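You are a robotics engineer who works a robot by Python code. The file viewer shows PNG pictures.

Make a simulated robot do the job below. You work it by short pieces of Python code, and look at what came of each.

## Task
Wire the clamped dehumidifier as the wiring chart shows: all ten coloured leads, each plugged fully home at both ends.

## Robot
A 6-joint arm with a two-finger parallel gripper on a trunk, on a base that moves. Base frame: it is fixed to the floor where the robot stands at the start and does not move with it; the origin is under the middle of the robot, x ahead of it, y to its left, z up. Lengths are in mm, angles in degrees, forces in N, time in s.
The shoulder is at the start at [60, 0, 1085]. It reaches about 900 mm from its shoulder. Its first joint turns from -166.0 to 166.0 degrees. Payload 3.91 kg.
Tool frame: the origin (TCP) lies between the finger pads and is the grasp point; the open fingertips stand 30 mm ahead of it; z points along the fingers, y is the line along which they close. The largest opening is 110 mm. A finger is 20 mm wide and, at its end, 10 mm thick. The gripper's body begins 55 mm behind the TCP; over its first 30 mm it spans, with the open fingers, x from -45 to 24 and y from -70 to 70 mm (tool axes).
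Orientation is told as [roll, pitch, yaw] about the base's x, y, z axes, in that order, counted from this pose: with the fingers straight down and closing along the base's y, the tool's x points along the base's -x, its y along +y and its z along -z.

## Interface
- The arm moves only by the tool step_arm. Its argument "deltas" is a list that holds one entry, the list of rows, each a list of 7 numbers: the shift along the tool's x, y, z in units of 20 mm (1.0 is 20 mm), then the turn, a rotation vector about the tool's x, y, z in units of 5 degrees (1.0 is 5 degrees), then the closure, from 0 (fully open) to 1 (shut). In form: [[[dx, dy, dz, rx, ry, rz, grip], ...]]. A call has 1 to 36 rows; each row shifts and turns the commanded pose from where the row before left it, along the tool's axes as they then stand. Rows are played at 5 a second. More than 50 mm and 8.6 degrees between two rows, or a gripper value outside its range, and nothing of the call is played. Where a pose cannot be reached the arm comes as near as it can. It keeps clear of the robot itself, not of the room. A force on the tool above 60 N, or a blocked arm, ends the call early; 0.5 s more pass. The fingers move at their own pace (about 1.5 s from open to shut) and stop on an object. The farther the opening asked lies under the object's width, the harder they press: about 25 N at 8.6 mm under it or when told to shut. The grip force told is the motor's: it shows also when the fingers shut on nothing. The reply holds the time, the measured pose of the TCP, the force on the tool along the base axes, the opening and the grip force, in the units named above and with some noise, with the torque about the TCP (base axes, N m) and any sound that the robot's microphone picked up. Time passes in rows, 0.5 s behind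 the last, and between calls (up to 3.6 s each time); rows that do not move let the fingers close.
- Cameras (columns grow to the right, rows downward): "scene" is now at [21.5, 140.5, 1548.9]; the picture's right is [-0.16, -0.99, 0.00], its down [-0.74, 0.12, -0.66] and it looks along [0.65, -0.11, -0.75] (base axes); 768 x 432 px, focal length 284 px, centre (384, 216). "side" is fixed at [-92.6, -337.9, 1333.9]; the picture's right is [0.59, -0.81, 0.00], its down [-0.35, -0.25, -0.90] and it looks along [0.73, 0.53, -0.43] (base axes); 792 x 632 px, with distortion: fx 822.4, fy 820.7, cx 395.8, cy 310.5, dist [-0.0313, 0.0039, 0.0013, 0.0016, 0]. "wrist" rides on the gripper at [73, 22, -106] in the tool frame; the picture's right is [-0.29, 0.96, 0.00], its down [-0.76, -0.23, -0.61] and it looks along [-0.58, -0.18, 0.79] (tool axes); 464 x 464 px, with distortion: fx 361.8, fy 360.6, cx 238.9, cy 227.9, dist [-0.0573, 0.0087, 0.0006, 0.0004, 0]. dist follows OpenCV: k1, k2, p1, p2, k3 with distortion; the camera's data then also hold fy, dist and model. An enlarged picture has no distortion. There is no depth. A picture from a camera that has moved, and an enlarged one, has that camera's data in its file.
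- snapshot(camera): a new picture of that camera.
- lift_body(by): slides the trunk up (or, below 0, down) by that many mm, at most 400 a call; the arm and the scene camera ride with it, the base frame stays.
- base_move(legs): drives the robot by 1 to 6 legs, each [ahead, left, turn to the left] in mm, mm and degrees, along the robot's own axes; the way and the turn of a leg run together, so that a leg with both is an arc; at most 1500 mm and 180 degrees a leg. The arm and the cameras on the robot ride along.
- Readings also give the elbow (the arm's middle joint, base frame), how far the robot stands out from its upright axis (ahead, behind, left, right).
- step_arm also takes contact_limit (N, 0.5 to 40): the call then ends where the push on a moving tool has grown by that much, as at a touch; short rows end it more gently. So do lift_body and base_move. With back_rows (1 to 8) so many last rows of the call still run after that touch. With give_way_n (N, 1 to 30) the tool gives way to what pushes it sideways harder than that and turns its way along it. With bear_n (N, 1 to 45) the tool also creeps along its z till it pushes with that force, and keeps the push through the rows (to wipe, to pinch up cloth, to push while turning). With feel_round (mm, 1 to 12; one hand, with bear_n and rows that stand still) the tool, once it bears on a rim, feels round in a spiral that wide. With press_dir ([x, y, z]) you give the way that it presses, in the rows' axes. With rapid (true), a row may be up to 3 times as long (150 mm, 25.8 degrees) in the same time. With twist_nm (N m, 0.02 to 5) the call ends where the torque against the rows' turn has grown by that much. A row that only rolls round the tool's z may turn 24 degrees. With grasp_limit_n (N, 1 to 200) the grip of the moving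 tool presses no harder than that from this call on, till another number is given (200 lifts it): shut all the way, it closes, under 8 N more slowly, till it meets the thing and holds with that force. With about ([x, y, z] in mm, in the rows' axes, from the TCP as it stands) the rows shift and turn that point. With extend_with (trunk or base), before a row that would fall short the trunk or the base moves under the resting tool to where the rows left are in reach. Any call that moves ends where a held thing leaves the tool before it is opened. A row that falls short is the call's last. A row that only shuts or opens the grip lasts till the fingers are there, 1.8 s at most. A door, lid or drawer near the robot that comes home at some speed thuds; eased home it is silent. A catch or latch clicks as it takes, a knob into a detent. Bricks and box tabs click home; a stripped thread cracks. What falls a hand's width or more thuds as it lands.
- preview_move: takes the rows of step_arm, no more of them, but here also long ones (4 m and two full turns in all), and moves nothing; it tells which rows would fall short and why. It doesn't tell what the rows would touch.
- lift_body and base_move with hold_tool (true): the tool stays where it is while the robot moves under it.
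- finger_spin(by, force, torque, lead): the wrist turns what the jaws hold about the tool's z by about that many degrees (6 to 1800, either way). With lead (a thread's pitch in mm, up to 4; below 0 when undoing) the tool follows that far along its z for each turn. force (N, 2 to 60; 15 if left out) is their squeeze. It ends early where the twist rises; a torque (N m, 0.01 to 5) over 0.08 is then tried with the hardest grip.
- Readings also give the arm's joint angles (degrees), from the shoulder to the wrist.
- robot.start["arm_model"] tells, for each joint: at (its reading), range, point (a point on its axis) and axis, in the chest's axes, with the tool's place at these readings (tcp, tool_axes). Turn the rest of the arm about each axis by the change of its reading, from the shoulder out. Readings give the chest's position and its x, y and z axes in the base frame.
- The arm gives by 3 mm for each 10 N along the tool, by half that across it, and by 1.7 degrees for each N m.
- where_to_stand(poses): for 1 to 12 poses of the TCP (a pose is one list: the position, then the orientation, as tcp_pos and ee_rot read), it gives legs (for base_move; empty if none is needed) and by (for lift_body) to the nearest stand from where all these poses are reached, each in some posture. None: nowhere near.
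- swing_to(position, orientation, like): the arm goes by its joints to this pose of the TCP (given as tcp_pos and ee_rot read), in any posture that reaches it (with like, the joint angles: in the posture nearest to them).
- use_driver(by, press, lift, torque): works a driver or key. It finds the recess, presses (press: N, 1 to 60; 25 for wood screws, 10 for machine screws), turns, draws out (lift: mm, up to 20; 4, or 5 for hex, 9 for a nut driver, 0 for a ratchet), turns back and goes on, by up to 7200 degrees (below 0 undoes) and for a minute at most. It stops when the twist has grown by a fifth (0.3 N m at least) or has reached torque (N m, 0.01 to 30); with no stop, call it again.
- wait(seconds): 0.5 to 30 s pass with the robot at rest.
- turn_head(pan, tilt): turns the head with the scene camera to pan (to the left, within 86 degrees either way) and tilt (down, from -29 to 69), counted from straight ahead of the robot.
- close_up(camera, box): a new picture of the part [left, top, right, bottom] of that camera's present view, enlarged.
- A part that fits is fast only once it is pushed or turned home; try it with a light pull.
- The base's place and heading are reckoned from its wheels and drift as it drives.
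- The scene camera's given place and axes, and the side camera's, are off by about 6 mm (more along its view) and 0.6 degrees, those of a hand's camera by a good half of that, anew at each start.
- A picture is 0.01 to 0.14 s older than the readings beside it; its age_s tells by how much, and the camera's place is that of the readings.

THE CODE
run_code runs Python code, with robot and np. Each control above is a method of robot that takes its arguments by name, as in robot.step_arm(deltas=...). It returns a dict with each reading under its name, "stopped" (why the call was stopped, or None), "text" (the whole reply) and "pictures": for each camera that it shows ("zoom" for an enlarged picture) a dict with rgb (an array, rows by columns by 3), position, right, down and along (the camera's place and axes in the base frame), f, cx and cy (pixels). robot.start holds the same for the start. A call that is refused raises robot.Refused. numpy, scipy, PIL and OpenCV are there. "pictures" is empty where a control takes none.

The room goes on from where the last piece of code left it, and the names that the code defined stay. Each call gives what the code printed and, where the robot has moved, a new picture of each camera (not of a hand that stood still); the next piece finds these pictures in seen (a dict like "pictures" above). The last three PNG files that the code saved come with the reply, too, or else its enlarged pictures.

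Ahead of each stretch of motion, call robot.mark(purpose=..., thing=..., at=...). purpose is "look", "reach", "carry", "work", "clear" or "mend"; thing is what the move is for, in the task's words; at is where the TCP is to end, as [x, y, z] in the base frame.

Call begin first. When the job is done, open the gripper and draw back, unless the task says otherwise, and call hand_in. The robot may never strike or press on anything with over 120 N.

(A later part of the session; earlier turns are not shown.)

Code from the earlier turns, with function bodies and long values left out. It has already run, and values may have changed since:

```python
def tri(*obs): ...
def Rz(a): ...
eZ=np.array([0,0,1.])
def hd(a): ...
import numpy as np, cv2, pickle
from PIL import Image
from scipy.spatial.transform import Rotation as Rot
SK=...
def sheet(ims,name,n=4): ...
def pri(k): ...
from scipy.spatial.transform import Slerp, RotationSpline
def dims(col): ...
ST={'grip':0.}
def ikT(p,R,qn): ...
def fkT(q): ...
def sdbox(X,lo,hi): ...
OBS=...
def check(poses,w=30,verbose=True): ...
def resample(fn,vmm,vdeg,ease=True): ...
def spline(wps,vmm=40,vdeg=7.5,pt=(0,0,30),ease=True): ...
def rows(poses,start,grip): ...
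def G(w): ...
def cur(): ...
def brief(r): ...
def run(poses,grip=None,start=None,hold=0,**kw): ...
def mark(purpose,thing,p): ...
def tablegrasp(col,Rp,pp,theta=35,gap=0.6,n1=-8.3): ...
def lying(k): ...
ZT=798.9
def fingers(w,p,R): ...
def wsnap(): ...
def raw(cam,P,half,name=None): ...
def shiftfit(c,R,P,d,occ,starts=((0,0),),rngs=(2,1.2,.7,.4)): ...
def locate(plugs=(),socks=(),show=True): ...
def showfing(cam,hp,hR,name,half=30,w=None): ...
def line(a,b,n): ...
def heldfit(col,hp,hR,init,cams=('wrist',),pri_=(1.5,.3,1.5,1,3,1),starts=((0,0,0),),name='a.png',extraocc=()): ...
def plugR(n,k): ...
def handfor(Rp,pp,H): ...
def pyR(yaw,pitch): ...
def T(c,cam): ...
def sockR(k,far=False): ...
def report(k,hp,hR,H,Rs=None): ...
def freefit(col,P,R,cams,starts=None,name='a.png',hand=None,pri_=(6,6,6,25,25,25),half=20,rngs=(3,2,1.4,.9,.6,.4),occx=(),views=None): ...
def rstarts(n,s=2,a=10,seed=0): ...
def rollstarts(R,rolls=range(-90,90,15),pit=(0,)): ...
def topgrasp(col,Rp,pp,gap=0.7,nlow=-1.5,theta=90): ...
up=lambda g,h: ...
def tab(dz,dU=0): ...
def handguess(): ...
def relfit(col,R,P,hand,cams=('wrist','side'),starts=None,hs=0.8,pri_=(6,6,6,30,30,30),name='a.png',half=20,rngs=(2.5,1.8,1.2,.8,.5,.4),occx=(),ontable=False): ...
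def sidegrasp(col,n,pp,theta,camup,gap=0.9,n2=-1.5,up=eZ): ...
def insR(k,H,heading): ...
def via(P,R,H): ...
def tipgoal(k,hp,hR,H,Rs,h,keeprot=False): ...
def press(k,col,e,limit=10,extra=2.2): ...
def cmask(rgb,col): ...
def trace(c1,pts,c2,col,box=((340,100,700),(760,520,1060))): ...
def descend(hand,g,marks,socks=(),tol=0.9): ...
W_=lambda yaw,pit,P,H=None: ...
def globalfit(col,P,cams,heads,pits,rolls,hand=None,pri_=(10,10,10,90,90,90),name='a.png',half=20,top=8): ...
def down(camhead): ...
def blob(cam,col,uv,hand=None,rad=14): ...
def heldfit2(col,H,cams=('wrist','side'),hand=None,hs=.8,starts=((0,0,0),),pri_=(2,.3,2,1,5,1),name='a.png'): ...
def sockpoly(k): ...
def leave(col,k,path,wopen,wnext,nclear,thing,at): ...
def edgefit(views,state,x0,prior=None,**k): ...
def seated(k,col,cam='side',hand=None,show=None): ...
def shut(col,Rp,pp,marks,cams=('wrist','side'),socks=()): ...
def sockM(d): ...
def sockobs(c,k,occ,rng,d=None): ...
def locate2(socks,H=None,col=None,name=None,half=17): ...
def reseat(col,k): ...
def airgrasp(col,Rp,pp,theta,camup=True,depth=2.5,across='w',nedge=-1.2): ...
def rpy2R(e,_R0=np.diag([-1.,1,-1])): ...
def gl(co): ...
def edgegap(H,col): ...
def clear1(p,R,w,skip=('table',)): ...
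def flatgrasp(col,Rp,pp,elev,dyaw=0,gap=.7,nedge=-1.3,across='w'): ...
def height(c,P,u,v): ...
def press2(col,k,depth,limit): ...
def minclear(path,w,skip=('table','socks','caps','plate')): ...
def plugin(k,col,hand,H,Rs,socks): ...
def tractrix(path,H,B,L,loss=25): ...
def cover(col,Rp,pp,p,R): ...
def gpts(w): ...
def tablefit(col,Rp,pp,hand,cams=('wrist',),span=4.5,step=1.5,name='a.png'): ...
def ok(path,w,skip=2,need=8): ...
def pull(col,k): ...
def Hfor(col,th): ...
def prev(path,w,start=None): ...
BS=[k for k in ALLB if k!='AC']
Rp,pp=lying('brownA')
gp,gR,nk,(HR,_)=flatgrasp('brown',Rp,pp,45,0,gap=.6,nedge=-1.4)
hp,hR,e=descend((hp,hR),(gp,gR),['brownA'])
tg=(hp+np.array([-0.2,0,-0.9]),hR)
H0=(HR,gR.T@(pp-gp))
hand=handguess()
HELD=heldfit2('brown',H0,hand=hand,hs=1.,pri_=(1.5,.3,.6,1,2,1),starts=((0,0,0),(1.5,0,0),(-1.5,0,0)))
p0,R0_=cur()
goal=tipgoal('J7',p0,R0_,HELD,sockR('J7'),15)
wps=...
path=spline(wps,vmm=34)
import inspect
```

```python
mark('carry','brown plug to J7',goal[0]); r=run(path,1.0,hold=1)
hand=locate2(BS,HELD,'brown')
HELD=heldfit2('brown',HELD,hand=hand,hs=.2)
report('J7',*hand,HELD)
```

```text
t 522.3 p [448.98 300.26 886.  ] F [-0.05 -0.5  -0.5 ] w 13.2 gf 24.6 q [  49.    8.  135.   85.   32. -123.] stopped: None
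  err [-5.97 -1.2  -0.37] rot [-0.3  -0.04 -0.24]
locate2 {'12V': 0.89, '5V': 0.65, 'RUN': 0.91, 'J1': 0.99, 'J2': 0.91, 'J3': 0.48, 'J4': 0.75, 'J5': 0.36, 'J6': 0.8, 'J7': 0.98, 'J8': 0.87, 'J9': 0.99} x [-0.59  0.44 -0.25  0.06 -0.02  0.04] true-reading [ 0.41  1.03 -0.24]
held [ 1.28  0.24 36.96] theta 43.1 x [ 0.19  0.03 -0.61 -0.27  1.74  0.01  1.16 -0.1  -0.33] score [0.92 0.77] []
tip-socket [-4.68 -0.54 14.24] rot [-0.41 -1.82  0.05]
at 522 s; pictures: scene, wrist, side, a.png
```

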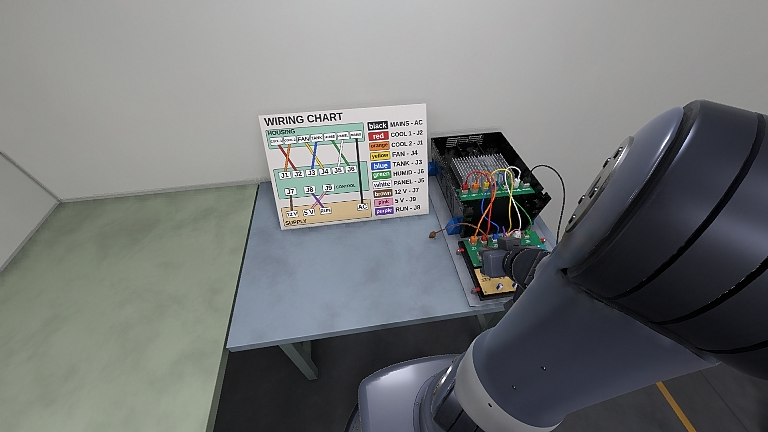

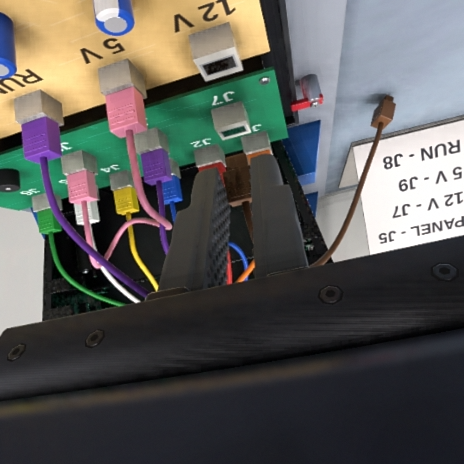

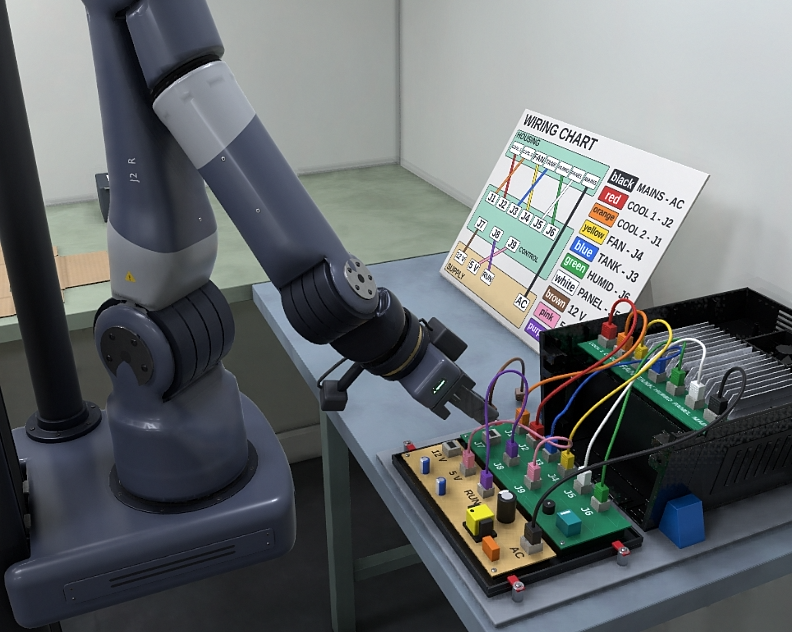

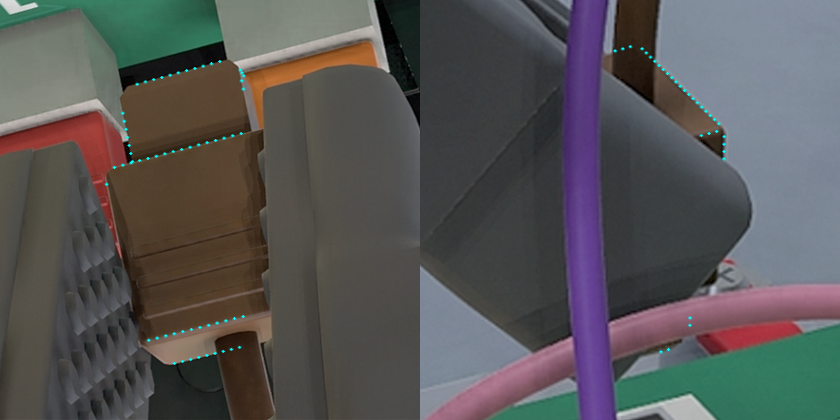

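```python
H0=HELD
Rs=sockR('J7')
tg=tipgoal('J7',*hand,HELD,Rs,2.6)
mark('carry','brown plug to J7',tg[0])
mid=(tg[0]+[0,0,5.],tg[1])
r=run(line(hand,mid,2)+line(mid,tg,2),1.0,start=hand,contact_limit=5)
hand=locate2(BS,HELD,'brown',name='b.png')
HELD=heldfit2('brown',HELD,hand=hand,hs=.2)
report('J7',*hand,HELD)
```

```text
t 524.3 p [455.06 304.91 874.9 ] F [-0.15  0.26  0.1 ] w 13.2 gf 24.4 q [  47.   11.  134.   87.   30. -123.] stopped: None
  err [-0.11  3.31 -0.01] rot [ 0.48 -0.21 -0.31]
locate2 {'12V': 0.89, '5V': 0.68, 'RUN': 0.92, 'J1': 0.86, 'J2': 0.99, 'J3': 0.51, 'J4': 0.72, 'J5': 0.23, 'J6': 0.81, 'J7': 0.83, 'J8': 0.83, 'J9': 0.99} x [ 0.17 -0.81 -0.64 -0.02 -0.05 -0.03] true-reading [ 0.35 -1.84 -0.47]
held [ 0.95  0.09 37.89] theta 44.7 x [ 0.45  0.15 -0.88 -0.07 -1.56  0.15  0.04 -0.05 -0.03] score [0.86 0.8 ] []
tip-socket [1.05 1.29 1.76] rot [ 0.21  1.35 -0.34]
at 524 s; pictures: scene, wrist, side, b.png, a.png
```

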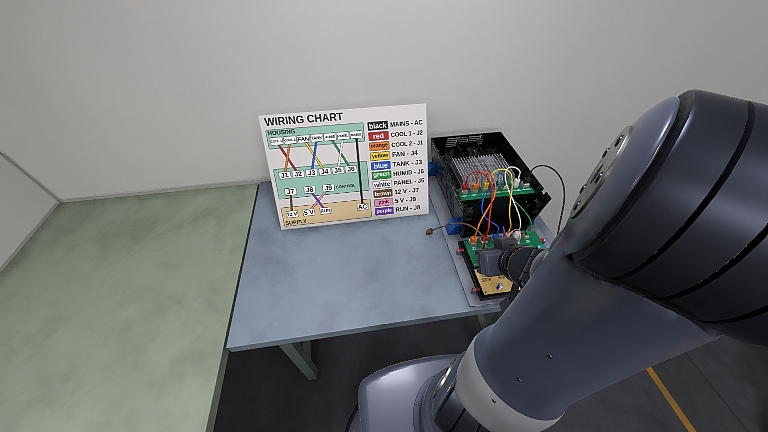

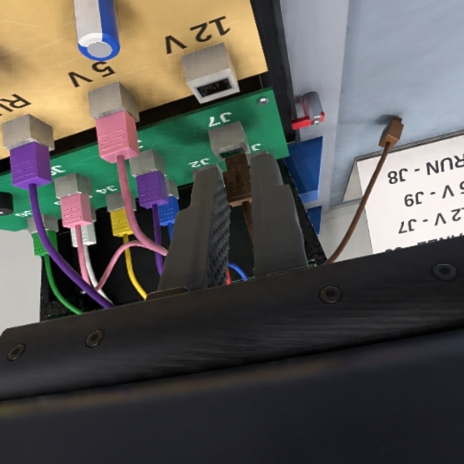

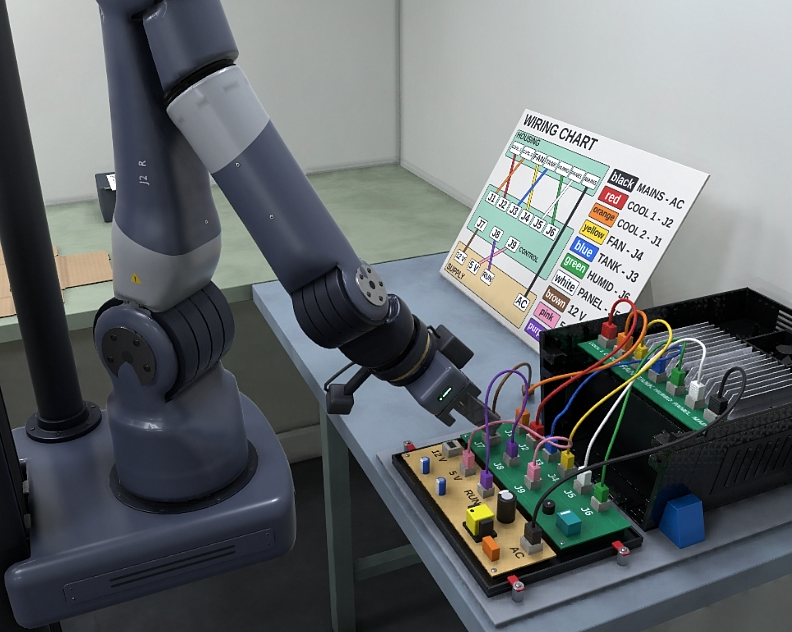

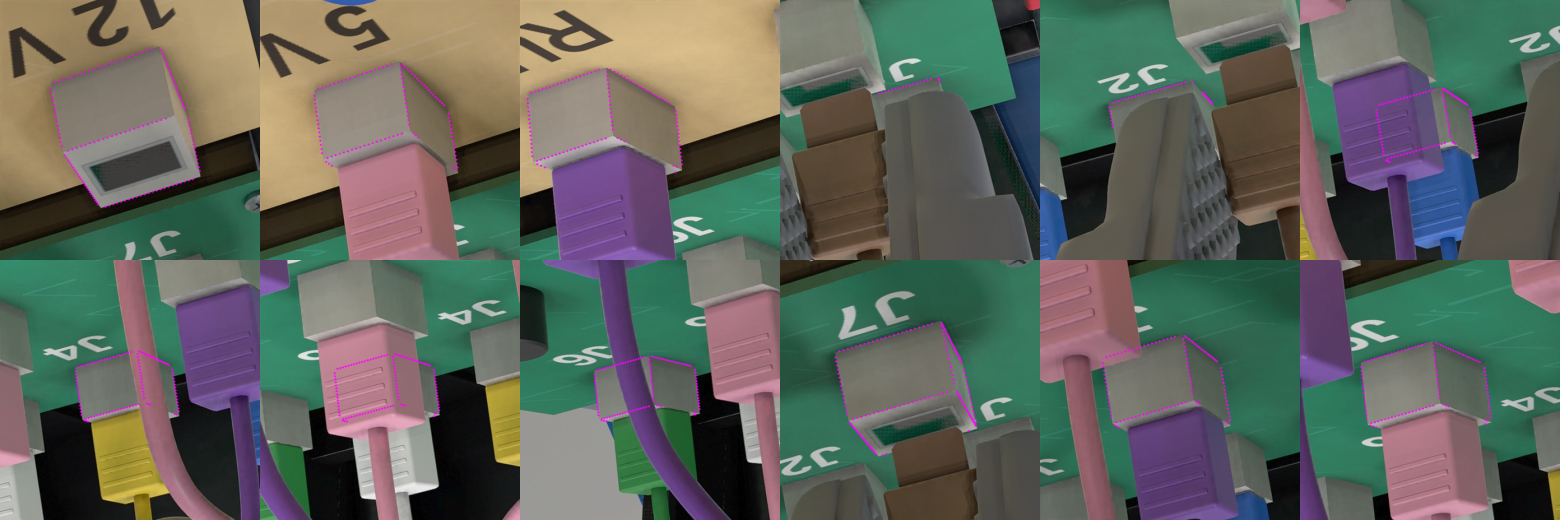

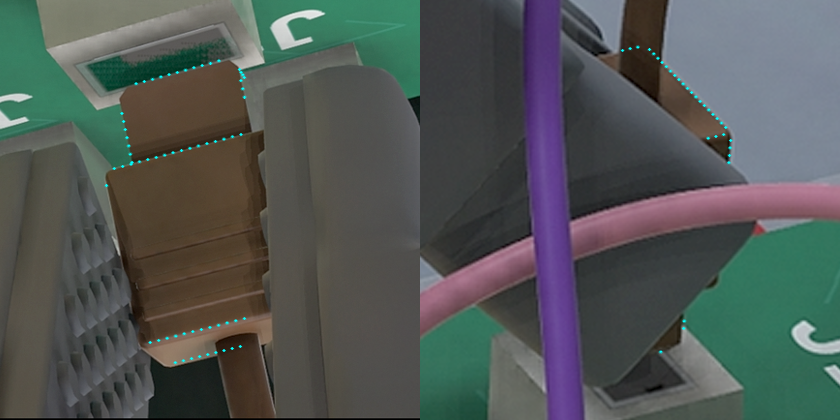

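```python
snap=plugin('J7','brown',hand,HELD,Rs,BS); print(snap)
Image.fromarray(seated('J7','brown','side',ST['hand'])).save('b.png')
```

```text
tip-socket [1.05 1.29 1.76] rot [ 0.21  1.35 -0.34]
t 529.1 p [452.97 301.57 865.4 ] F [-0.29 -0.29  1.  ] w 13.2 gf 25.6 q [  48.   14.  135.   94.   31. -132.] stopped: stopped in row 21: the force on the tool changed by as much as was asked; the commanded pose now lies on the row's line, as far along as the tool got heard: snap
  err [-1.26 -2.3   7.66] rot [-0.25 -0.99 -0.01]
t 530.6 p [453.46 301.52 865.9 ] F [ 0.37 -0.83 -0.4 ] w 13.2 gf 25.0 q [  47.   13.  135.   91.   30. -129.] stopped: stopped in row 5: the force on the tool changed by as much as was asked; the commanded pose now lies on the row's line, as far along as the tool got
  err [ 0.5  -0.05 -3.03] rot [ 0.11  1.   -0.03]
pull: moved [ 0.5  -0.05  0.5 ]
locate2 {'12V': 0.87, '5V': 0.59, 'RUN': 0.92, 'J3': 0.38, 'J4': 0.8, 'J5': 0.25, 'J6': 0.81, 'J7': 0.97, 'J8': 0.78, 'J9': 0.98} x [-0.17 -0.26 -0.28  0.01 -0.03  0.01] true-reading [ 1.11  0.07 -0.87]
tip-socket [ 0.17 -0.15 -7.66] rot [ 0.17  1.41 -0.19]
J7 brown wrist gap 0.03 [ 0.01 -0.01  0.03  0.58 -0.45  0.06] score 0.90
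True
J7 brown side gap -0.07 [ 0.02 -0.01 -0.07  0.99  2.23 -0.16] score 0.59
at 531 s; pictures: scene, wrist, side, a.png, b.png
```

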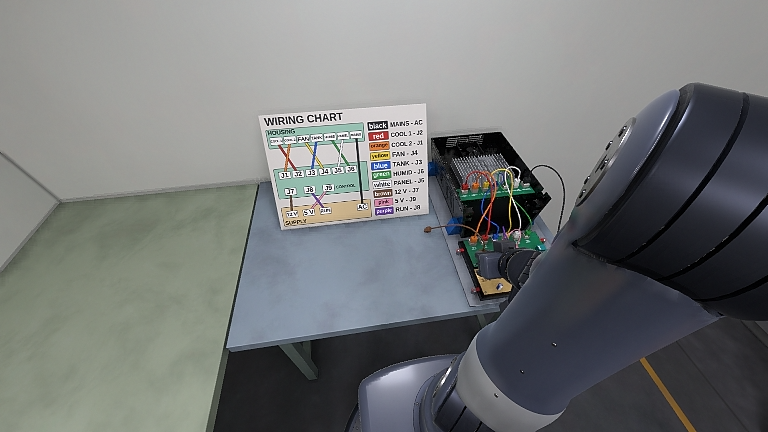

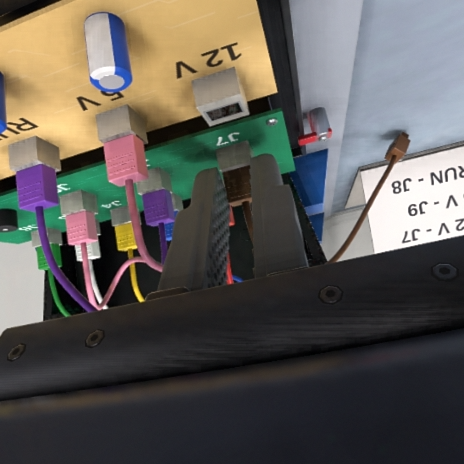

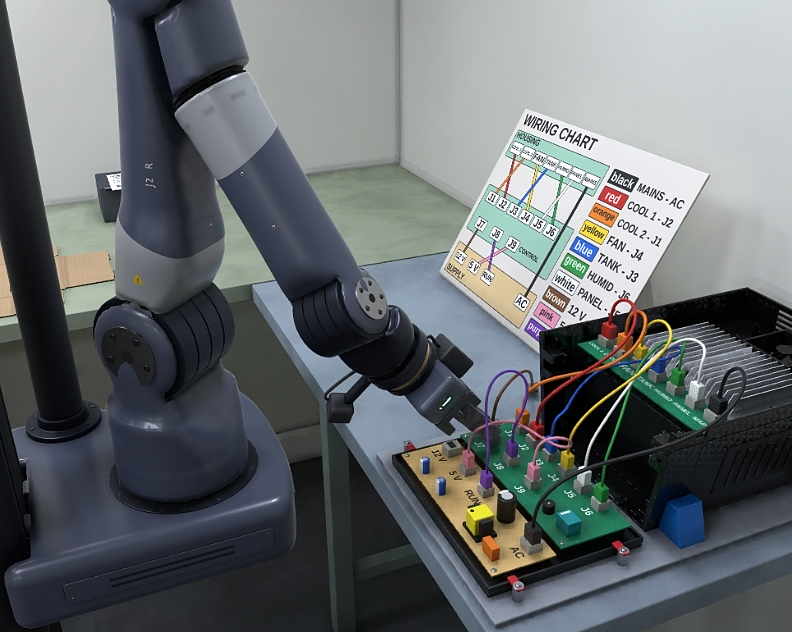

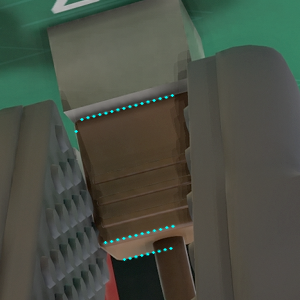

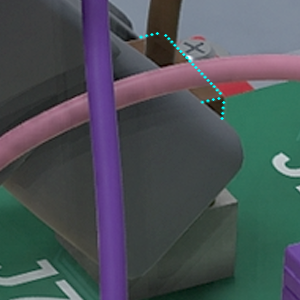

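```python
hand=ST['hand']
P,res=tri(blob('scene','brown',(427,230)),blob('wrist','brown',(398,148),hand))
print(P,res)
for cam in ['scene','side','wrist']:
    c0=raw(cam,P,35); Image.fromarray(c0['rgb']).save(cam[0]+cam[1]+'.png')
ims=[np.array(Image.open(n+'.png').resize((500,500))) for n in ['sc','si','wr']]
sheet(ims,'a.png')
```

```text
[597.43 401.15 809.84] [0.9, 0.9]
at 531 s; pictures: si.png, wr.png, a.png
```

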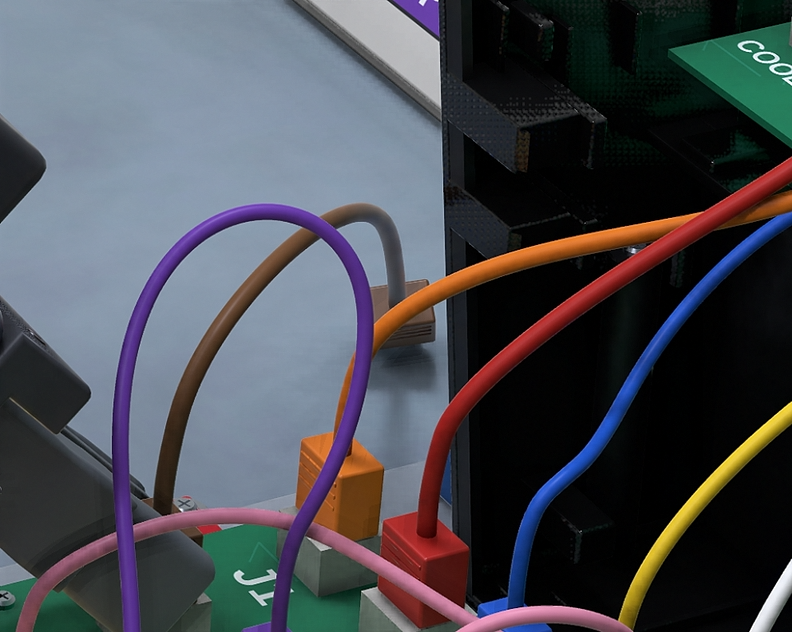

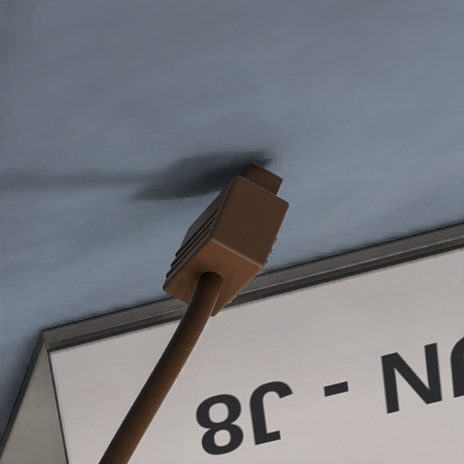

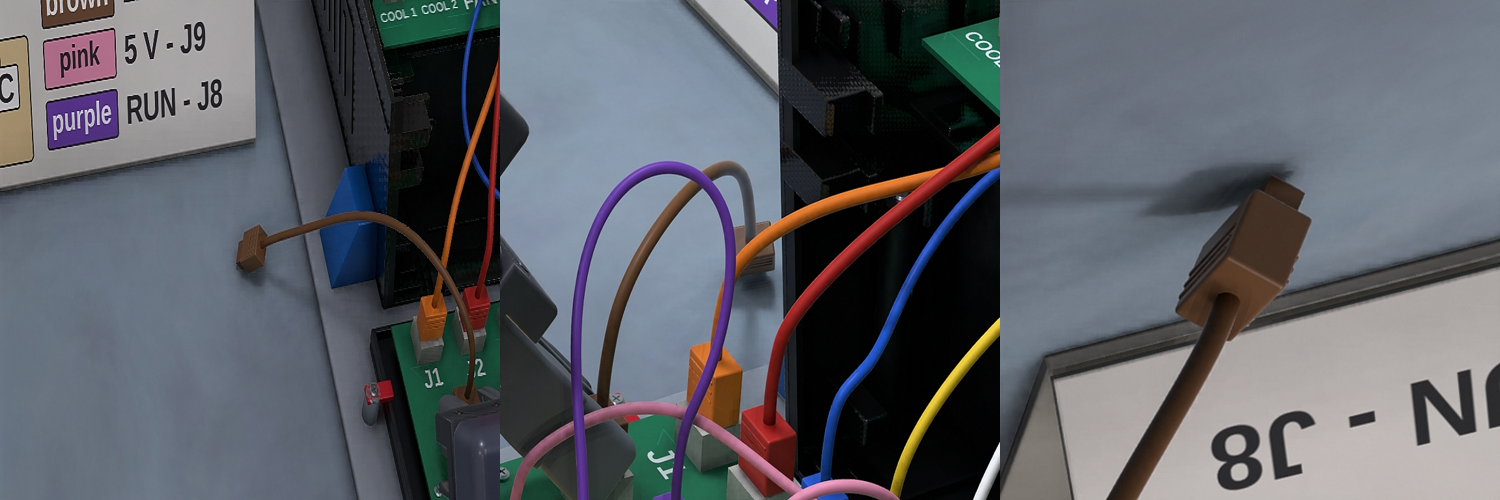

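```python
Rf,Pf=globalfit('brown',P,['wrist','scene','side'],heads=[30,50,70],pits=[35,55],rolls=[-25,0,25],hand=hand)
Rf,Pf=freefit('brown',Pf,Rf,['wrist','scene','side'],hand=hand,name='b.png')
print(Rf, dims('brown'))
print(OBS.keys())
```

```text
[0.8  0.69 0.54] [599.46 403.11 806.11] [ 52.38  47.35 -14.76] n [ 0.41  0.54 -0.74] w [-0.88  0.44 -0.17]
[0.8  0.69 0.52] [599.45 403.11 806.12] [ 52.42  47.29 -14.58] n [ 0.41  0.54 -0.73] w [-0.88  0.44 -0.17]
[0.75 0.7  0.55] [599.44 403.09 806.12] [ 52.49  47.1  -14.97] n [ 0.41  0.54 -0.73] w [-0.88  0.44 -0.18]
[0.76 0.72 0.51] [599.43 403.09 806.15] [ 52.6   46.81 -15.1 ] n [ 0.42  0.54 -0.73] w [-0.88  0.44 -0.18]
[0.75 0.73 0.41] [599.39 403.13 806.21] [ 53.    46.4  -14.27] n [ 0.42  0.55 -0.72] w [-0.88  0.44 -0.17]
[0.72 0.73 0.38] [599.4  403.15 806.21] [ 53.21  46.11 -13.94] n [ 0.42  0.56 -0.72] w [-0.88  0.44 -0.17]
[0.63 0.6  0.4 ] [599.3  403.33 806.53] [ 53.5   44.99 -16.02] n [ 0.42  0.57 -0.71] w [-0.89  0.41 -0.2 ]
[0.64 0.4  0.39] [599.74 402.9  806.22] [ 47.8   46.05 -17.71] n [ 0.47  0.51 -0.72] w [-0.85  0.48 -0.21]
free plug at [599.4  403.09 806.16] ypr [ 52.7   46.74 -15.12] score [0.73 0.73 0.52] others []
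[[ 0.42 -0.88  0.22]
 [ 0.55  0.43  0.72]
 [-0.73 -0.18  0.66]] [14.5 14.2  9.   7.3 10.   5.6]
dict_keys(['table', 'chart', 'housing', 'wallL', 'wallR', 'boards', 'caps', 'plate', 'clamps', 'block', 'plat', 'socks', 'back'])
at 531 s; pictures: a.png, b.png
```

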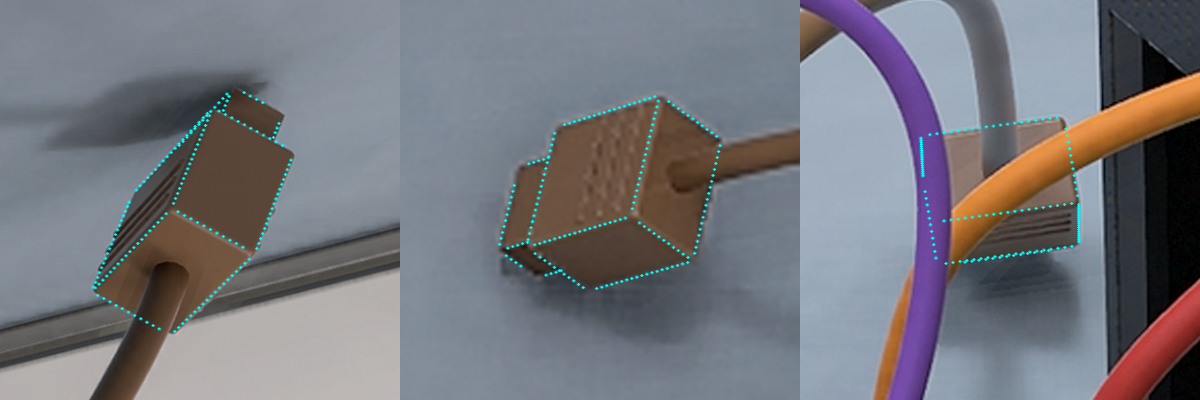

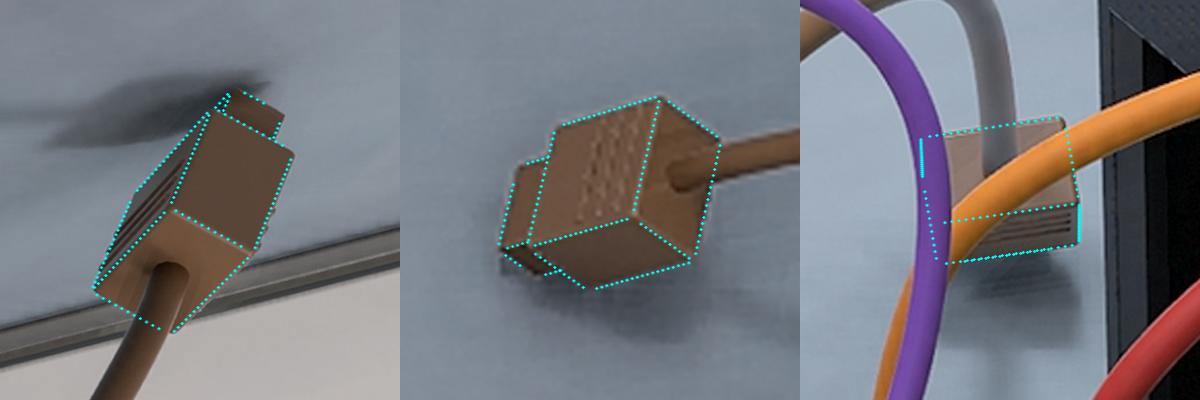

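```python
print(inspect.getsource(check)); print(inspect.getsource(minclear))
def lowcorner(p,R,w):
    C=np.array([[x,y,30.] for x in(-10,10) for y in(-w/2-10,-w/2,w/2,w/2+10)])@R.T+p
    return C[:,2].min()-ZT
for th in [15,20,25,30,35,40,45]:
    for dy in [0,10,20]:
        Rr=Rz(dy)@Rf
        ctr=Pf-Rf[:,0]*7; Pr=ctr+Rr[:,0]*7
        gp,gR=airgrasp('brown',Rr,Pr,th,depth=1.5,nedge=-1.8)
        print(th,dy,np.round(gp,1),np.round(gR[:,2],2),'low %.1f'%lowcorner(gp,gR,23),clear1(gp,gR,23))
```

```text
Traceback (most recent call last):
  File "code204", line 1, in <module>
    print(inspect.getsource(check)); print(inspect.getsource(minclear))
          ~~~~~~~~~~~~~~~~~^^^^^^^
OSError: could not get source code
at 531 s; pictures: none, as the robot has not moved
```

```python
def lowcorner(p,R,w):
    C=np.array([[x,y,30.] for x in(-10,10) for y in(-w/2-10,-w/2,w/2,w/2+10)])@R.T+p
    return C[:,2].min()-ZT
for th in [15,20,25,30,35,40,45]:
    for dy in [0,10,20]:
        Rr=Rz(dy)@Rf
        ctr=Pf-Rf[:,0]*7; Pr=ctr+Rr[:,0]*7
        gp,gR=airgrasp('brown',Rr,Pr,th,depth=1.5,nedge=-1.8)
        print(th,dy,np.round(gp,1),np.round(gR[:,2],2),'low %.1f'%lowcorner(gp,gR,23),clear1(gp,gR,23))
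```

```text
15 0 [588.7 393.9 836.9] [ 0.34  0.34 -0.87] low 3.4 {'housing': (-11.1, 'body'), 'wallL': (-13.3, 'wrist'), 'plate': (21.9, 'tip'), 'block': (1.2, 'finger'), 'socks': (13.7, 'body')}
15 10 [589.7 392.7 836.9] [ 0.28  0.4  -0.87] low 3.4 {'housing': (-7.1, 'body'), 'wallL': (-17.7, 'wrist'), 'plate': (24.5, 'tip'), 'block': (2.9, 'finger'), 'socks': (3.3, 'body')}
15 20 [591.  391.6 836.9] [ 0.21  0.44 -0.87] low 3.4 {'housing': (-5.3, 'body'), 'wallL': (-18.0, 'wrist'), 'block': (2.9, 'finger'), 'socks': (2.7, 'body')}
20 0 [589.3 395.7 838.2] [ 0.32  0.27 -0.91] low 4.4 {'housing': (-5.2, 'body'), 'wallL': (-4.6, 'wrist'), 'plate': (21.4, 'tip'), 'block': (2.6, 'finger'), 'socks': (15.4, 'body')}
20 10 [590.  394.5 838.2] [ 0.26  0.32 -0.91] low 4.4 {'housing': (-0.9, 'body'), 'wallL': (-9.3, 'wrist'), 'plate': (24.6, 'tip'), 'block': (5.3, 'finger'), 'socks': (8.7, 'body')}
20 20 [591.  393.5 838.2] [ 0.21  0.36 -0.91] low 4.4 {'housing': (-3.2, 'conn'), 'wallL': (-11.2, 'wrist'), 'block': (6.7, 'finger'), 'socks': (12.3, 'body')}
25 0 [589.9 397.4 839.2] [ 0.28  0.19 -0.94] low 5.4 {'housing': (1.0, 'body'), 'wallL': (-4.2, 'conn'), 'plate': (20.9, 'tip'), 'block': (4.0, 'finger'), 'socks': (19.9, 'body')}
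25 10 [590.3 396.3 839.2] [ 0.25  0.24 -0.94] low 5.4 {'housing': (5.5, 'body'), 'wallL': (-2.9, 'conn'), 'plate': (24.0, 'tip'), 'block': (6.8, 'finger'), 'socks': (19.2, 'body')}
25 20 [591.  395.3 839.2] [ 0.2   0.28 -0.94] low 5.4 {'housing': (-1.8, 'conn'), 'wallL': (-3.8, 'conn'), 'block': (10.3, 'finger'), 'socks': (23.4, 'body')}
30 0 [590.5 399.1 840.2] [ 0.25  0.11 -0.96] low 6.5 {'housing': (7.3, 'body'), 'wallL': (3.1, 'conn'), 'plate': (20.5, 'tip'), 'block': (5.4, 'finger')}
30 10 [590.7 398.  840.2] [ 0.23  0.16 -0.96] low 6.5 {'housing': (9.5, 'conn'), 'wallL': (-0.6, 'conn'), 'plate': (23.4, 'tip'), 'block': (8.2, 'finger')}
30 20 [591.  397.  840.2] [ 0.2   0.19 -0.96] low 6.5 {'housing': (3.1, 'conn'), 'wallL': (-2.4, 'conn'), 'block': (11.8, 'finger')}
35 0 [591.1 400.6 841. ] [ 0.21  0.04 -0.98] low 7.7 {'housing': (14.1, 'body'), 'wallL': (10.6, 'conn'), 'plate': (20.1, 'tip'), 'block': (6.8, 'finger')}
35 10 [591.  399.6 841. ] [ 0.21  0.07 -0.98] low 7.7 {'housing': (13.1, 'conn'), 'wallL': (7.2, 'conn'), 'plate': (22.8, 'tip'), 'block': (9.6, 'finger')}
35 20 [591.  398.6 841. ] [ 0.19  0.11 -0.98] low 7.7 {'housing': (9.9, 'conn'), 'wallL': (5.5, 'conn'), 'block': (13.1, 'finger')}
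40 0 [591.6 401.9 841.7] [ 0.18 -0.04 -0.98] low 9.1 {'housing': (19.3, 'body'), 'wallL': (17.2, 'conn'), 'plate': (19.8, 'tip'), 'block': (8.0, 'finger')}
40 10 [591.2 401.  841.7] [ 0.18 -0.01 -0.98] low 9.1 {'housing': (18.2, 'conn'), 'wallL': (14.9, 'conn'), 'plate': (22.3, 'tip'), 'block': (10.9, 'finger')}
40 20 [591.  400.1 841.7] [ 0.18  0.02 -0.98] low 9.1 {'housing': (16.1, 'conn'), 'wallL': (13.6, 'conn'), 'block': (14.4, 'finger')}
45 0 [592.  403.  842.4] [ 0.14 -0.12 -0.98] low 9.7 {'housing': (24.1, 'body'), 'wallL': (22.1, 'body'), 'plate': (19.6, 'tip'), 'block': (9.1, 'tip')}
45 10 [591.4 402.1 842.4] [ 0.16 -0.1  -0.98] low 9.7 {'housing': (23.8, 'conn'), 'wallL': (21.1, 'conn'), 'plate': (21.9, 'tip'), 'block': (11.8, 'tip')}
45 20 [591.  401.2 842.4] [ 0.17 -0.07 -0.98] low 9.7 {'housing': (22.3, 'conn'), 'wallL': (20.3, 'conn'), 'plate': (24.7, 'tip'), 'block': (15.1, 'tip')}
at 531 s; pictures: none, as the robot has not moved
```

```python
Rr=Rz(5)@Rf; ctr=Pf-Rf[:,0]*7; Pr=ctr+Rr[:,0]*7
gp,gR=airgrasp('brown',Rr,Pr,44,depth=1.5,nedge=-1.8)
Hb=(gR.T@Rr,gR.T@(Pr-gp)); print('grasp',gp,gR[:,2],Hb, clear1(gp,gR,23))
# cable arc
A=SK['J7']+[0,0,14.5]; B=Pf-Rf[:,0]*14.5
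def bez(a,b,h1,h2,d1,d2,n=60):
    t=np.linspace(0,1,n)[:,None]; return (1-t)**3*a+3*(1-t)**2*t*(a+h1*d1)+3*(1-t)*t*t*(b+h2*d2)+t**3*b
CAB=bez(A,B,55,70,np.array([0,0,1.]),-Rf[:,0]); print('len',np.linalg.norm(np.diff(CAB,axis=0),axis=1).sum(),'top',CAB[CAB[:,2].argmax()])
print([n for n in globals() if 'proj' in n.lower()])
p0,R0_=cur()
pre=(gp-22*gR[:,2],gR)
a=(p0-24*R0_[:,2]+[0,0,8],R0_)
sl=Slerp([0,1],Rot.from_matrix([R0_,gR]))
wps=[a,(np.array([440,335,900.]),sl(.2).as_matrix()),(np.array([490,400,905.]),sl(.55).as_matrix()),(np.array([565,415,893.]),sl(.92).as_matrix()),pre]
path=line((p0,R0_),a,4)+spline(wps)
print(len(path)); print(ok(path,23,skip=4),prev(path,23))
Pg,Ng=gpts(23)
for p,R in path:
    X=Pg[:,:3]@R.T+p; d=np.linalg.norm(X[:,None]-CAB[None],axis=2).min(1)-Pg[:,3]; print(np.round(p),np.round(R[:,2],2),round(d.min(),1),Ng[d.argmin()],clear1(p,R,23))
```

```text
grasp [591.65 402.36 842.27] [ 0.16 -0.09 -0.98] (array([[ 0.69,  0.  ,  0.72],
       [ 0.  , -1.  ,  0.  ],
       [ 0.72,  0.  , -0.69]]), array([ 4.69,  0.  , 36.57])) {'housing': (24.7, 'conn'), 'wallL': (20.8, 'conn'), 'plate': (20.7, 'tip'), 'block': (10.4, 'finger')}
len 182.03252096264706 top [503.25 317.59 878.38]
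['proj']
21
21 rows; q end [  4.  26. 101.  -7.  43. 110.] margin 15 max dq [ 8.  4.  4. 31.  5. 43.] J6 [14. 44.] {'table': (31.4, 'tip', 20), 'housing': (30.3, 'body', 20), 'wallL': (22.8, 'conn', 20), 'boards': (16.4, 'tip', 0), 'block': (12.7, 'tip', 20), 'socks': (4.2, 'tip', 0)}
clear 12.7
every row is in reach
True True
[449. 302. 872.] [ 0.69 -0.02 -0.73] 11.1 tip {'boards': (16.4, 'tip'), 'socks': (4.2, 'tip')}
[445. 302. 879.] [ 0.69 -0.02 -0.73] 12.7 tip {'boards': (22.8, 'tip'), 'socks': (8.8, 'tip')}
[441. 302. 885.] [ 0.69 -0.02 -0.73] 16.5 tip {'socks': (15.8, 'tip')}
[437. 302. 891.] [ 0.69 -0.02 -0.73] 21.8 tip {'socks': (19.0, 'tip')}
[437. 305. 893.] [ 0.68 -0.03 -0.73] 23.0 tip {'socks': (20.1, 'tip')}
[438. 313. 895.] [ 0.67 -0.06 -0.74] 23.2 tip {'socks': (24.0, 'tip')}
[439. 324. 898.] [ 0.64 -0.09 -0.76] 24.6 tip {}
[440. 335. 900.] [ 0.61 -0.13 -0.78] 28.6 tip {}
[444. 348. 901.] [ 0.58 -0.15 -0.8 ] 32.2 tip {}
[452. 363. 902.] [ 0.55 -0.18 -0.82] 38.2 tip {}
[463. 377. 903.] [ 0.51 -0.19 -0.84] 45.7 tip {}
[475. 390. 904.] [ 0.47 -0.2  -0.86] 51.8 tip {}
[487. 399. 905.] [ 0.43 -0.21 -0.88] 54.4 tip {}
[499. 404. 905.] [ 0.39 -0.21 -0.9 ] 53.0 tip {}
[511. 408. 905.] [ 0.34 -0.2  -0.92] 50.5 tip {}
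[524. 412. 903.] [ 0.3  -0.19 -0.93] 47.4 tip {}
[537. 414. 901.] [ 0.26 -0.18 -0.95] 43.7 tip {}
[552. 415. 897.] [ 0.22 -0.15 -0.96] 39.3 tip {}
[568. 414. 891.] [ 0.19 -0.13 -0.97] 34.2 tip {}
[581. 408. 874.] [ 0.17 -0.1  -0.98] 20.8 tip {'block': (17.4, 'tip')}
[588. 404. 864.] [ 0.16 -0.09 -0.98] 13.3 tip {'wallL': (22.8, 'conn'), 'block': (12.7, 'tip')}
at 531 s; pictures: scene, wrist, side
```

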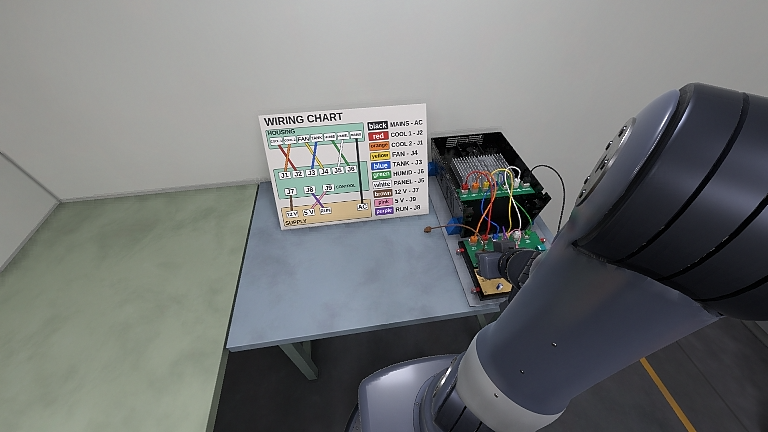

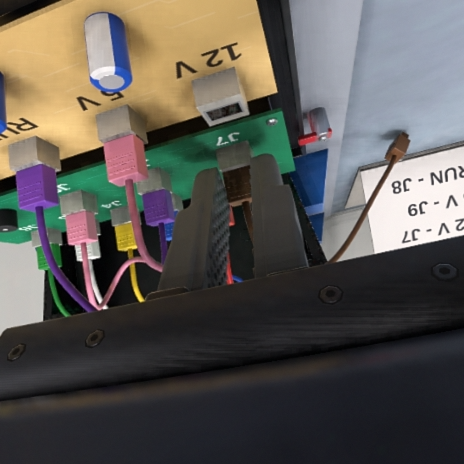

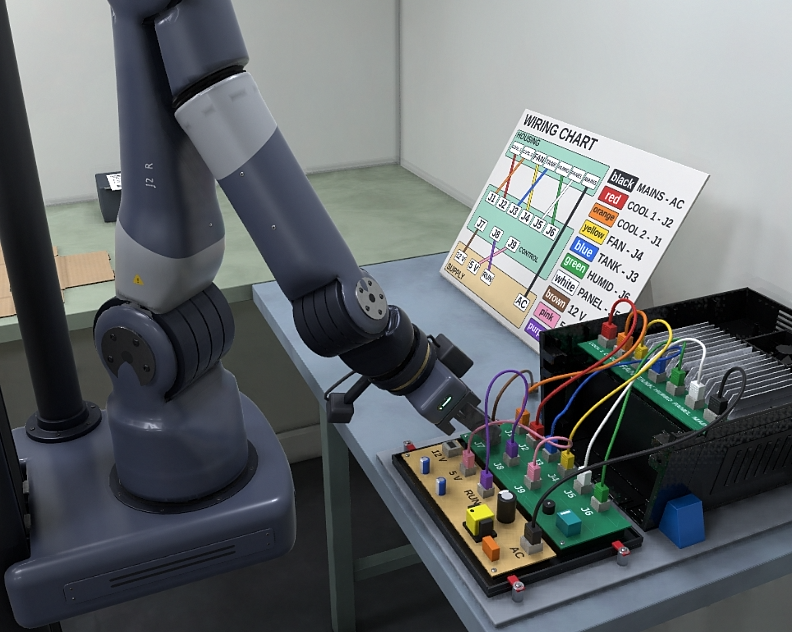

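```python
gp,gR=airgrasp('brown',Rr,Pr,41,depth=1.5,nedge=-1.8)
Hb=(gR.T@Rr,gR.T@(Pr-gp)); print('grasp',gp,gR[:,2],Hb[1], clear1(gp,gR,23)); edgegap(Hb,'brown')
pre=(gp-22*gR[:,2],gR)
def TR(yaw,lean_dir,lean):
    # tool straight down with its x toward heading yaw, then z leaned toward heading lean_dir
    x=hd(yaw); z=-eZ; R=np.array([x,np.cross(z,x),z]).T
    ax=np.cross(-eZ,hd(lean_dir)); return Rot.from_rotvec(ax/np.linalg.norm(ax)*np.radians(lean)).as_matrix()@R
best=[]
for (l1,d1,l2,d2) in [(30,0,15,0),(25,0,8,0),(32,-20,22,-40),(30,-10,18,-30),(22,-10,10,-30)]:
    wps=[a,(np.array([442,338,903.]),TR(168,d1,l1)),(np.array([490,400,907.]),TR(125,d2,l2)),(np.array([565,415,893.]),TR(80,-25,11)),pre]
    pa=line((p0,R0_),a,4)+spline(wps)
    print(l1,d1,l2,d2); Q=check(pa,23); best.append(pa)
    print([int(q[4]) for q in Q])
g12=tipgoal('12V',gp,gR,Hb,sockR('12V'),-7.6); print(g12[0],clear1(*g12,13.3))
```

```text
grasp [591.48 401.7  841.84] [ 0.17 -0.04 -0.98] [ 3.47  0.   36.34] {'housing': (21.8, 'conn'), 'wallL': (17.1, 'conn'), 'plate': (20.9, 'tip'), 'block': (9.6, 'finger')}
finger end stands 1.9 behind the plug face
30 0 15 0
23 rows; q end [  6.  26. 102.  -2.  42. 105.] margin 17 max dq [ 6.  3.  3. 18.  3. 27.] J6 [29. 46.] {'table': (31.0, 'tip', 22), 'housing': (25.9, 'body', 22), 'wallL': (18.1, 'conn', 22), 'boards': (16.4, 'tip', 0), 'block': (12.4, 'tip', 22), 'socks': (4.2, 'tip', 0)}
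[30, 31, 31, 32, 31, 29, 29, 32, 34, 36, 38, 39, 40, 41, 41, 42, 43, 44, 45, 45, 44, 42, 41]
25 0 8 0
23 rows; q end [  6.  26. 102.  -2.  42. 105.] margin 17 max dq [ 6.  3.  3. 20.  4. 28.] J6 [29. 49.] {'table': (31.0, 'tip', 22), 'housing': (25.9, 'body', 22), 'wallL': (18.1, 'conn', 22), 'boards': (16.4, 'tip', 0), 'block': (12.4, 'tip', 22), 'socks': (4.2, 'tip', 0)}
[30, 31, 31, 32, 31, 29, 30, 34, 38, 42, 45, 47, 48, 49, 49, 48, 47, 46, 46, 45, 44, 42, 41]
32 -20 22 -40
22 rows; q end [  6.  26. 102.  -2.  42. 105.] margin 17 max dq [11.  4.  3. 37.  7. 48.] J6 [18. 46.] {'table': (31.0, 'tip', 21), 'housing': (25.9, 'body', 21), 'wallL': (18.1, 'conn', 21), 'boards': (16.4, 'tip', 0), 'block': (12.4, 'tip', 21), 'socks': (4.2, 'tip', 0)}
[30, 31, 31, 32, 29, 22, 18, 22, 27, 31, 34, 36, 37, 39, 41, 42, 44, 45, 45, 45, 42, 41]
30 -10 18 -30
22 rows; q end [  6.  26. 102.  -2.  42. 105.] margin 17 max dq [ 9.  3.  3. 26.  4. 36.] J6 [25. 46.] {'table': (31.0, 'tip', 21), 'housing': (25.9, 'body', 21), 'wallL': (18.1, 'conn', 21), 'boards': (16.4, 'tip', 0), 'block': (12.4, 'tip', 21), 'socks': (4.2, 'tip', 0)}
[30, 31, 31, 32, 30, 25, 24, 27, 30, 33, 35, 37, 38, 40, 41, 43, 44, 45, 45, 45, 42, 41]
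22 -10 10 -30
23 rows; q end [  6.  26. 102.  -2.  42. 105.] margin 17 max dq [ 7.  3.  3. 24.  5. 31.] J6 [28. 47.] {'table': (31.0, 'tip', 22), 'housing': (25.9, 'body', 22), 'wallL': (18.1, 'conn', 22), 'boards': (16.4, 'tip', 0), 'block': (12.4, 'tip', 22), 'socks': (4.2, 'tip', 0)}
[30, 31, 31, 32, 30, 27, 27, 32, 37, 41, 44, 45, 46, 47, 47, 47, 46, 46, 46, 45, 44, 42, 41]
[413.48 308.94 860.55] {'boards': (10.3, 'tip'), 'caps': (16.8, 'tip'), 'clamps': (19.9, 'tip'), 'socks': (1.4, 'tip')}
at 531 s; pictures: none, as the robot has not moved
```

```python
path=best[0]
Pg,Ng=gpts(23)
dm=[round(float((np.linalg.norm((Pg[:,:3]@R.T+p)[:,None]-CAB[None],axis=2).min(1)-Pg[:,3]).min()),1) for p,R in path]; print(dm)
if ok(path,23,skip=4) and prev(path,23) and min(dm)>8:
    r=leave('brown','J7',path,18.5,23,4,'brown lead, free plug',gp)
    hand=handguess(); print(hand[0])
    out=relfit('brown',Rf,Pf,hand,cams=('wrist','side','scene'),ontable=True); print(out)
```

```text
[11.1, 12.7, 16.5, 21.8, 22.6, 22.3, 25.0, 30.6, 37.7, 44.9, 51.1, 55.7, 58.7, 60.0, 58.5, 54.8, 50.7, 46.3, 41.9, 37.8, 29.8, 18.7, 12.8]
23 rows; q end [  6.  26. 102.  -2.  42. 105.] margin 17 max dq [ 6.  3.  3. 18.  3. 27.] J6 [29. 46.] {'table': (31.0, 'tip', 22), 'housing': (25.9, 'body', 22), 'wallL': (18.1, 'conn', 22), 'boards': (16.4, 'tip', 0), 'block': (12.4, 'tip', 22), 'socks': (4.2, 'tip', 0)}
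clear 12.4
every row is in reach
t 532.6 p [438.71 303.48 892.2 ] F [ 0.43  0.25 -0.4 ] w 18.3 gf 0.1 q [  50.    6.  135.   77.   32. -115.] stopped: None
  err [1.7  1.54 0.83] rot [-0.14  0.11 -0.14]
t 536.9 p [587.8  403.62 863.3 ] F [ 0.22 -0.57  0.3 ] w 23.4 gf 0.1 q [  6.  26. 102.  -2.  42. 105.] stopped: None
  err [ 0.16  0.95 -0.18] rot [-0.06  0.23  0.14]
[588.43 404.3  862.48]
plug [599.63 403.45 805.82] ypr [ 52.52  47.65 -15.31] hand shift [ 0.16 -0.42 -0.54] score [0.94 0.56] []
(array([[ 0.41, -0.88,  0.22],
       [ 0.53,  0.43,  0.73],
       [-0.74, -0.18,  0.65]]), array([599.63, 403.45, 805.82]), array([588.59, 403.88, 861.94]), array([[ 0.35,  0.92,  0.17],
       [ 0.93, -0.35, -0.04],
       [ 0.02,  0.17, -0.98]]))
at 537 s; pictures: scene, wrist, side, a.png
```

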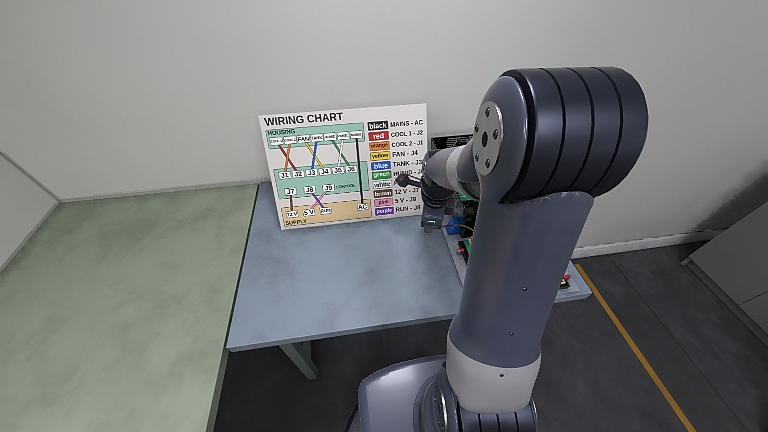

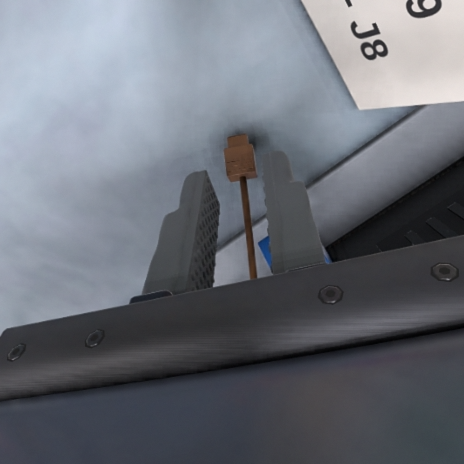

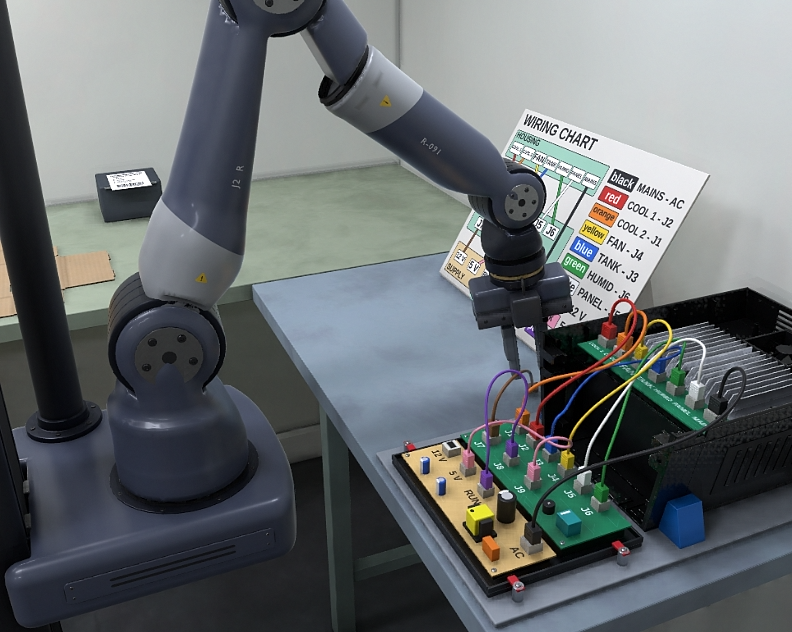

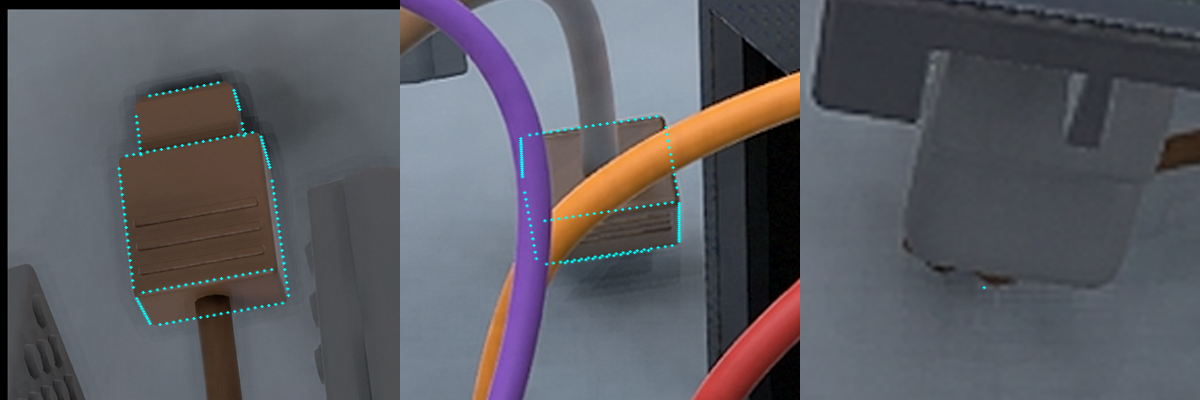

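```python
Rf,Pf,hp,hR=out
showfing('side',hp,hR,'a.png',half=25); showfing('scene',hp,hR,'b.png',half=25)
Rr=Rz(4)@Rf; ctr=Pf-Rf[:,0]*7; Pr=ctr+Rr[:,0]*7
gp,gR=airgrasp('brown',Rr,Pr,41,depth=1.5,nedge=-2.0)
print(gp, hR.T@(gp-hp), np.degrees(Rot.from_matrix(gR@hR.T).as_rotvec()), clear1(gp,gR,23), lowcorner(gp,gR,23))
```

```text
[591.92 402.55 841.72] [-0.47 -0.01 20.53] [-0.85  0.14 -1.24] {'housing': (23.4, 'conn'), 'wallL': (19.0, 'conn'), 'plate': (21.0, 'tip'), 'block': (10.1, 'finger')} 9.416786877928189
at 537 s; pictures: a.png, b.png
```

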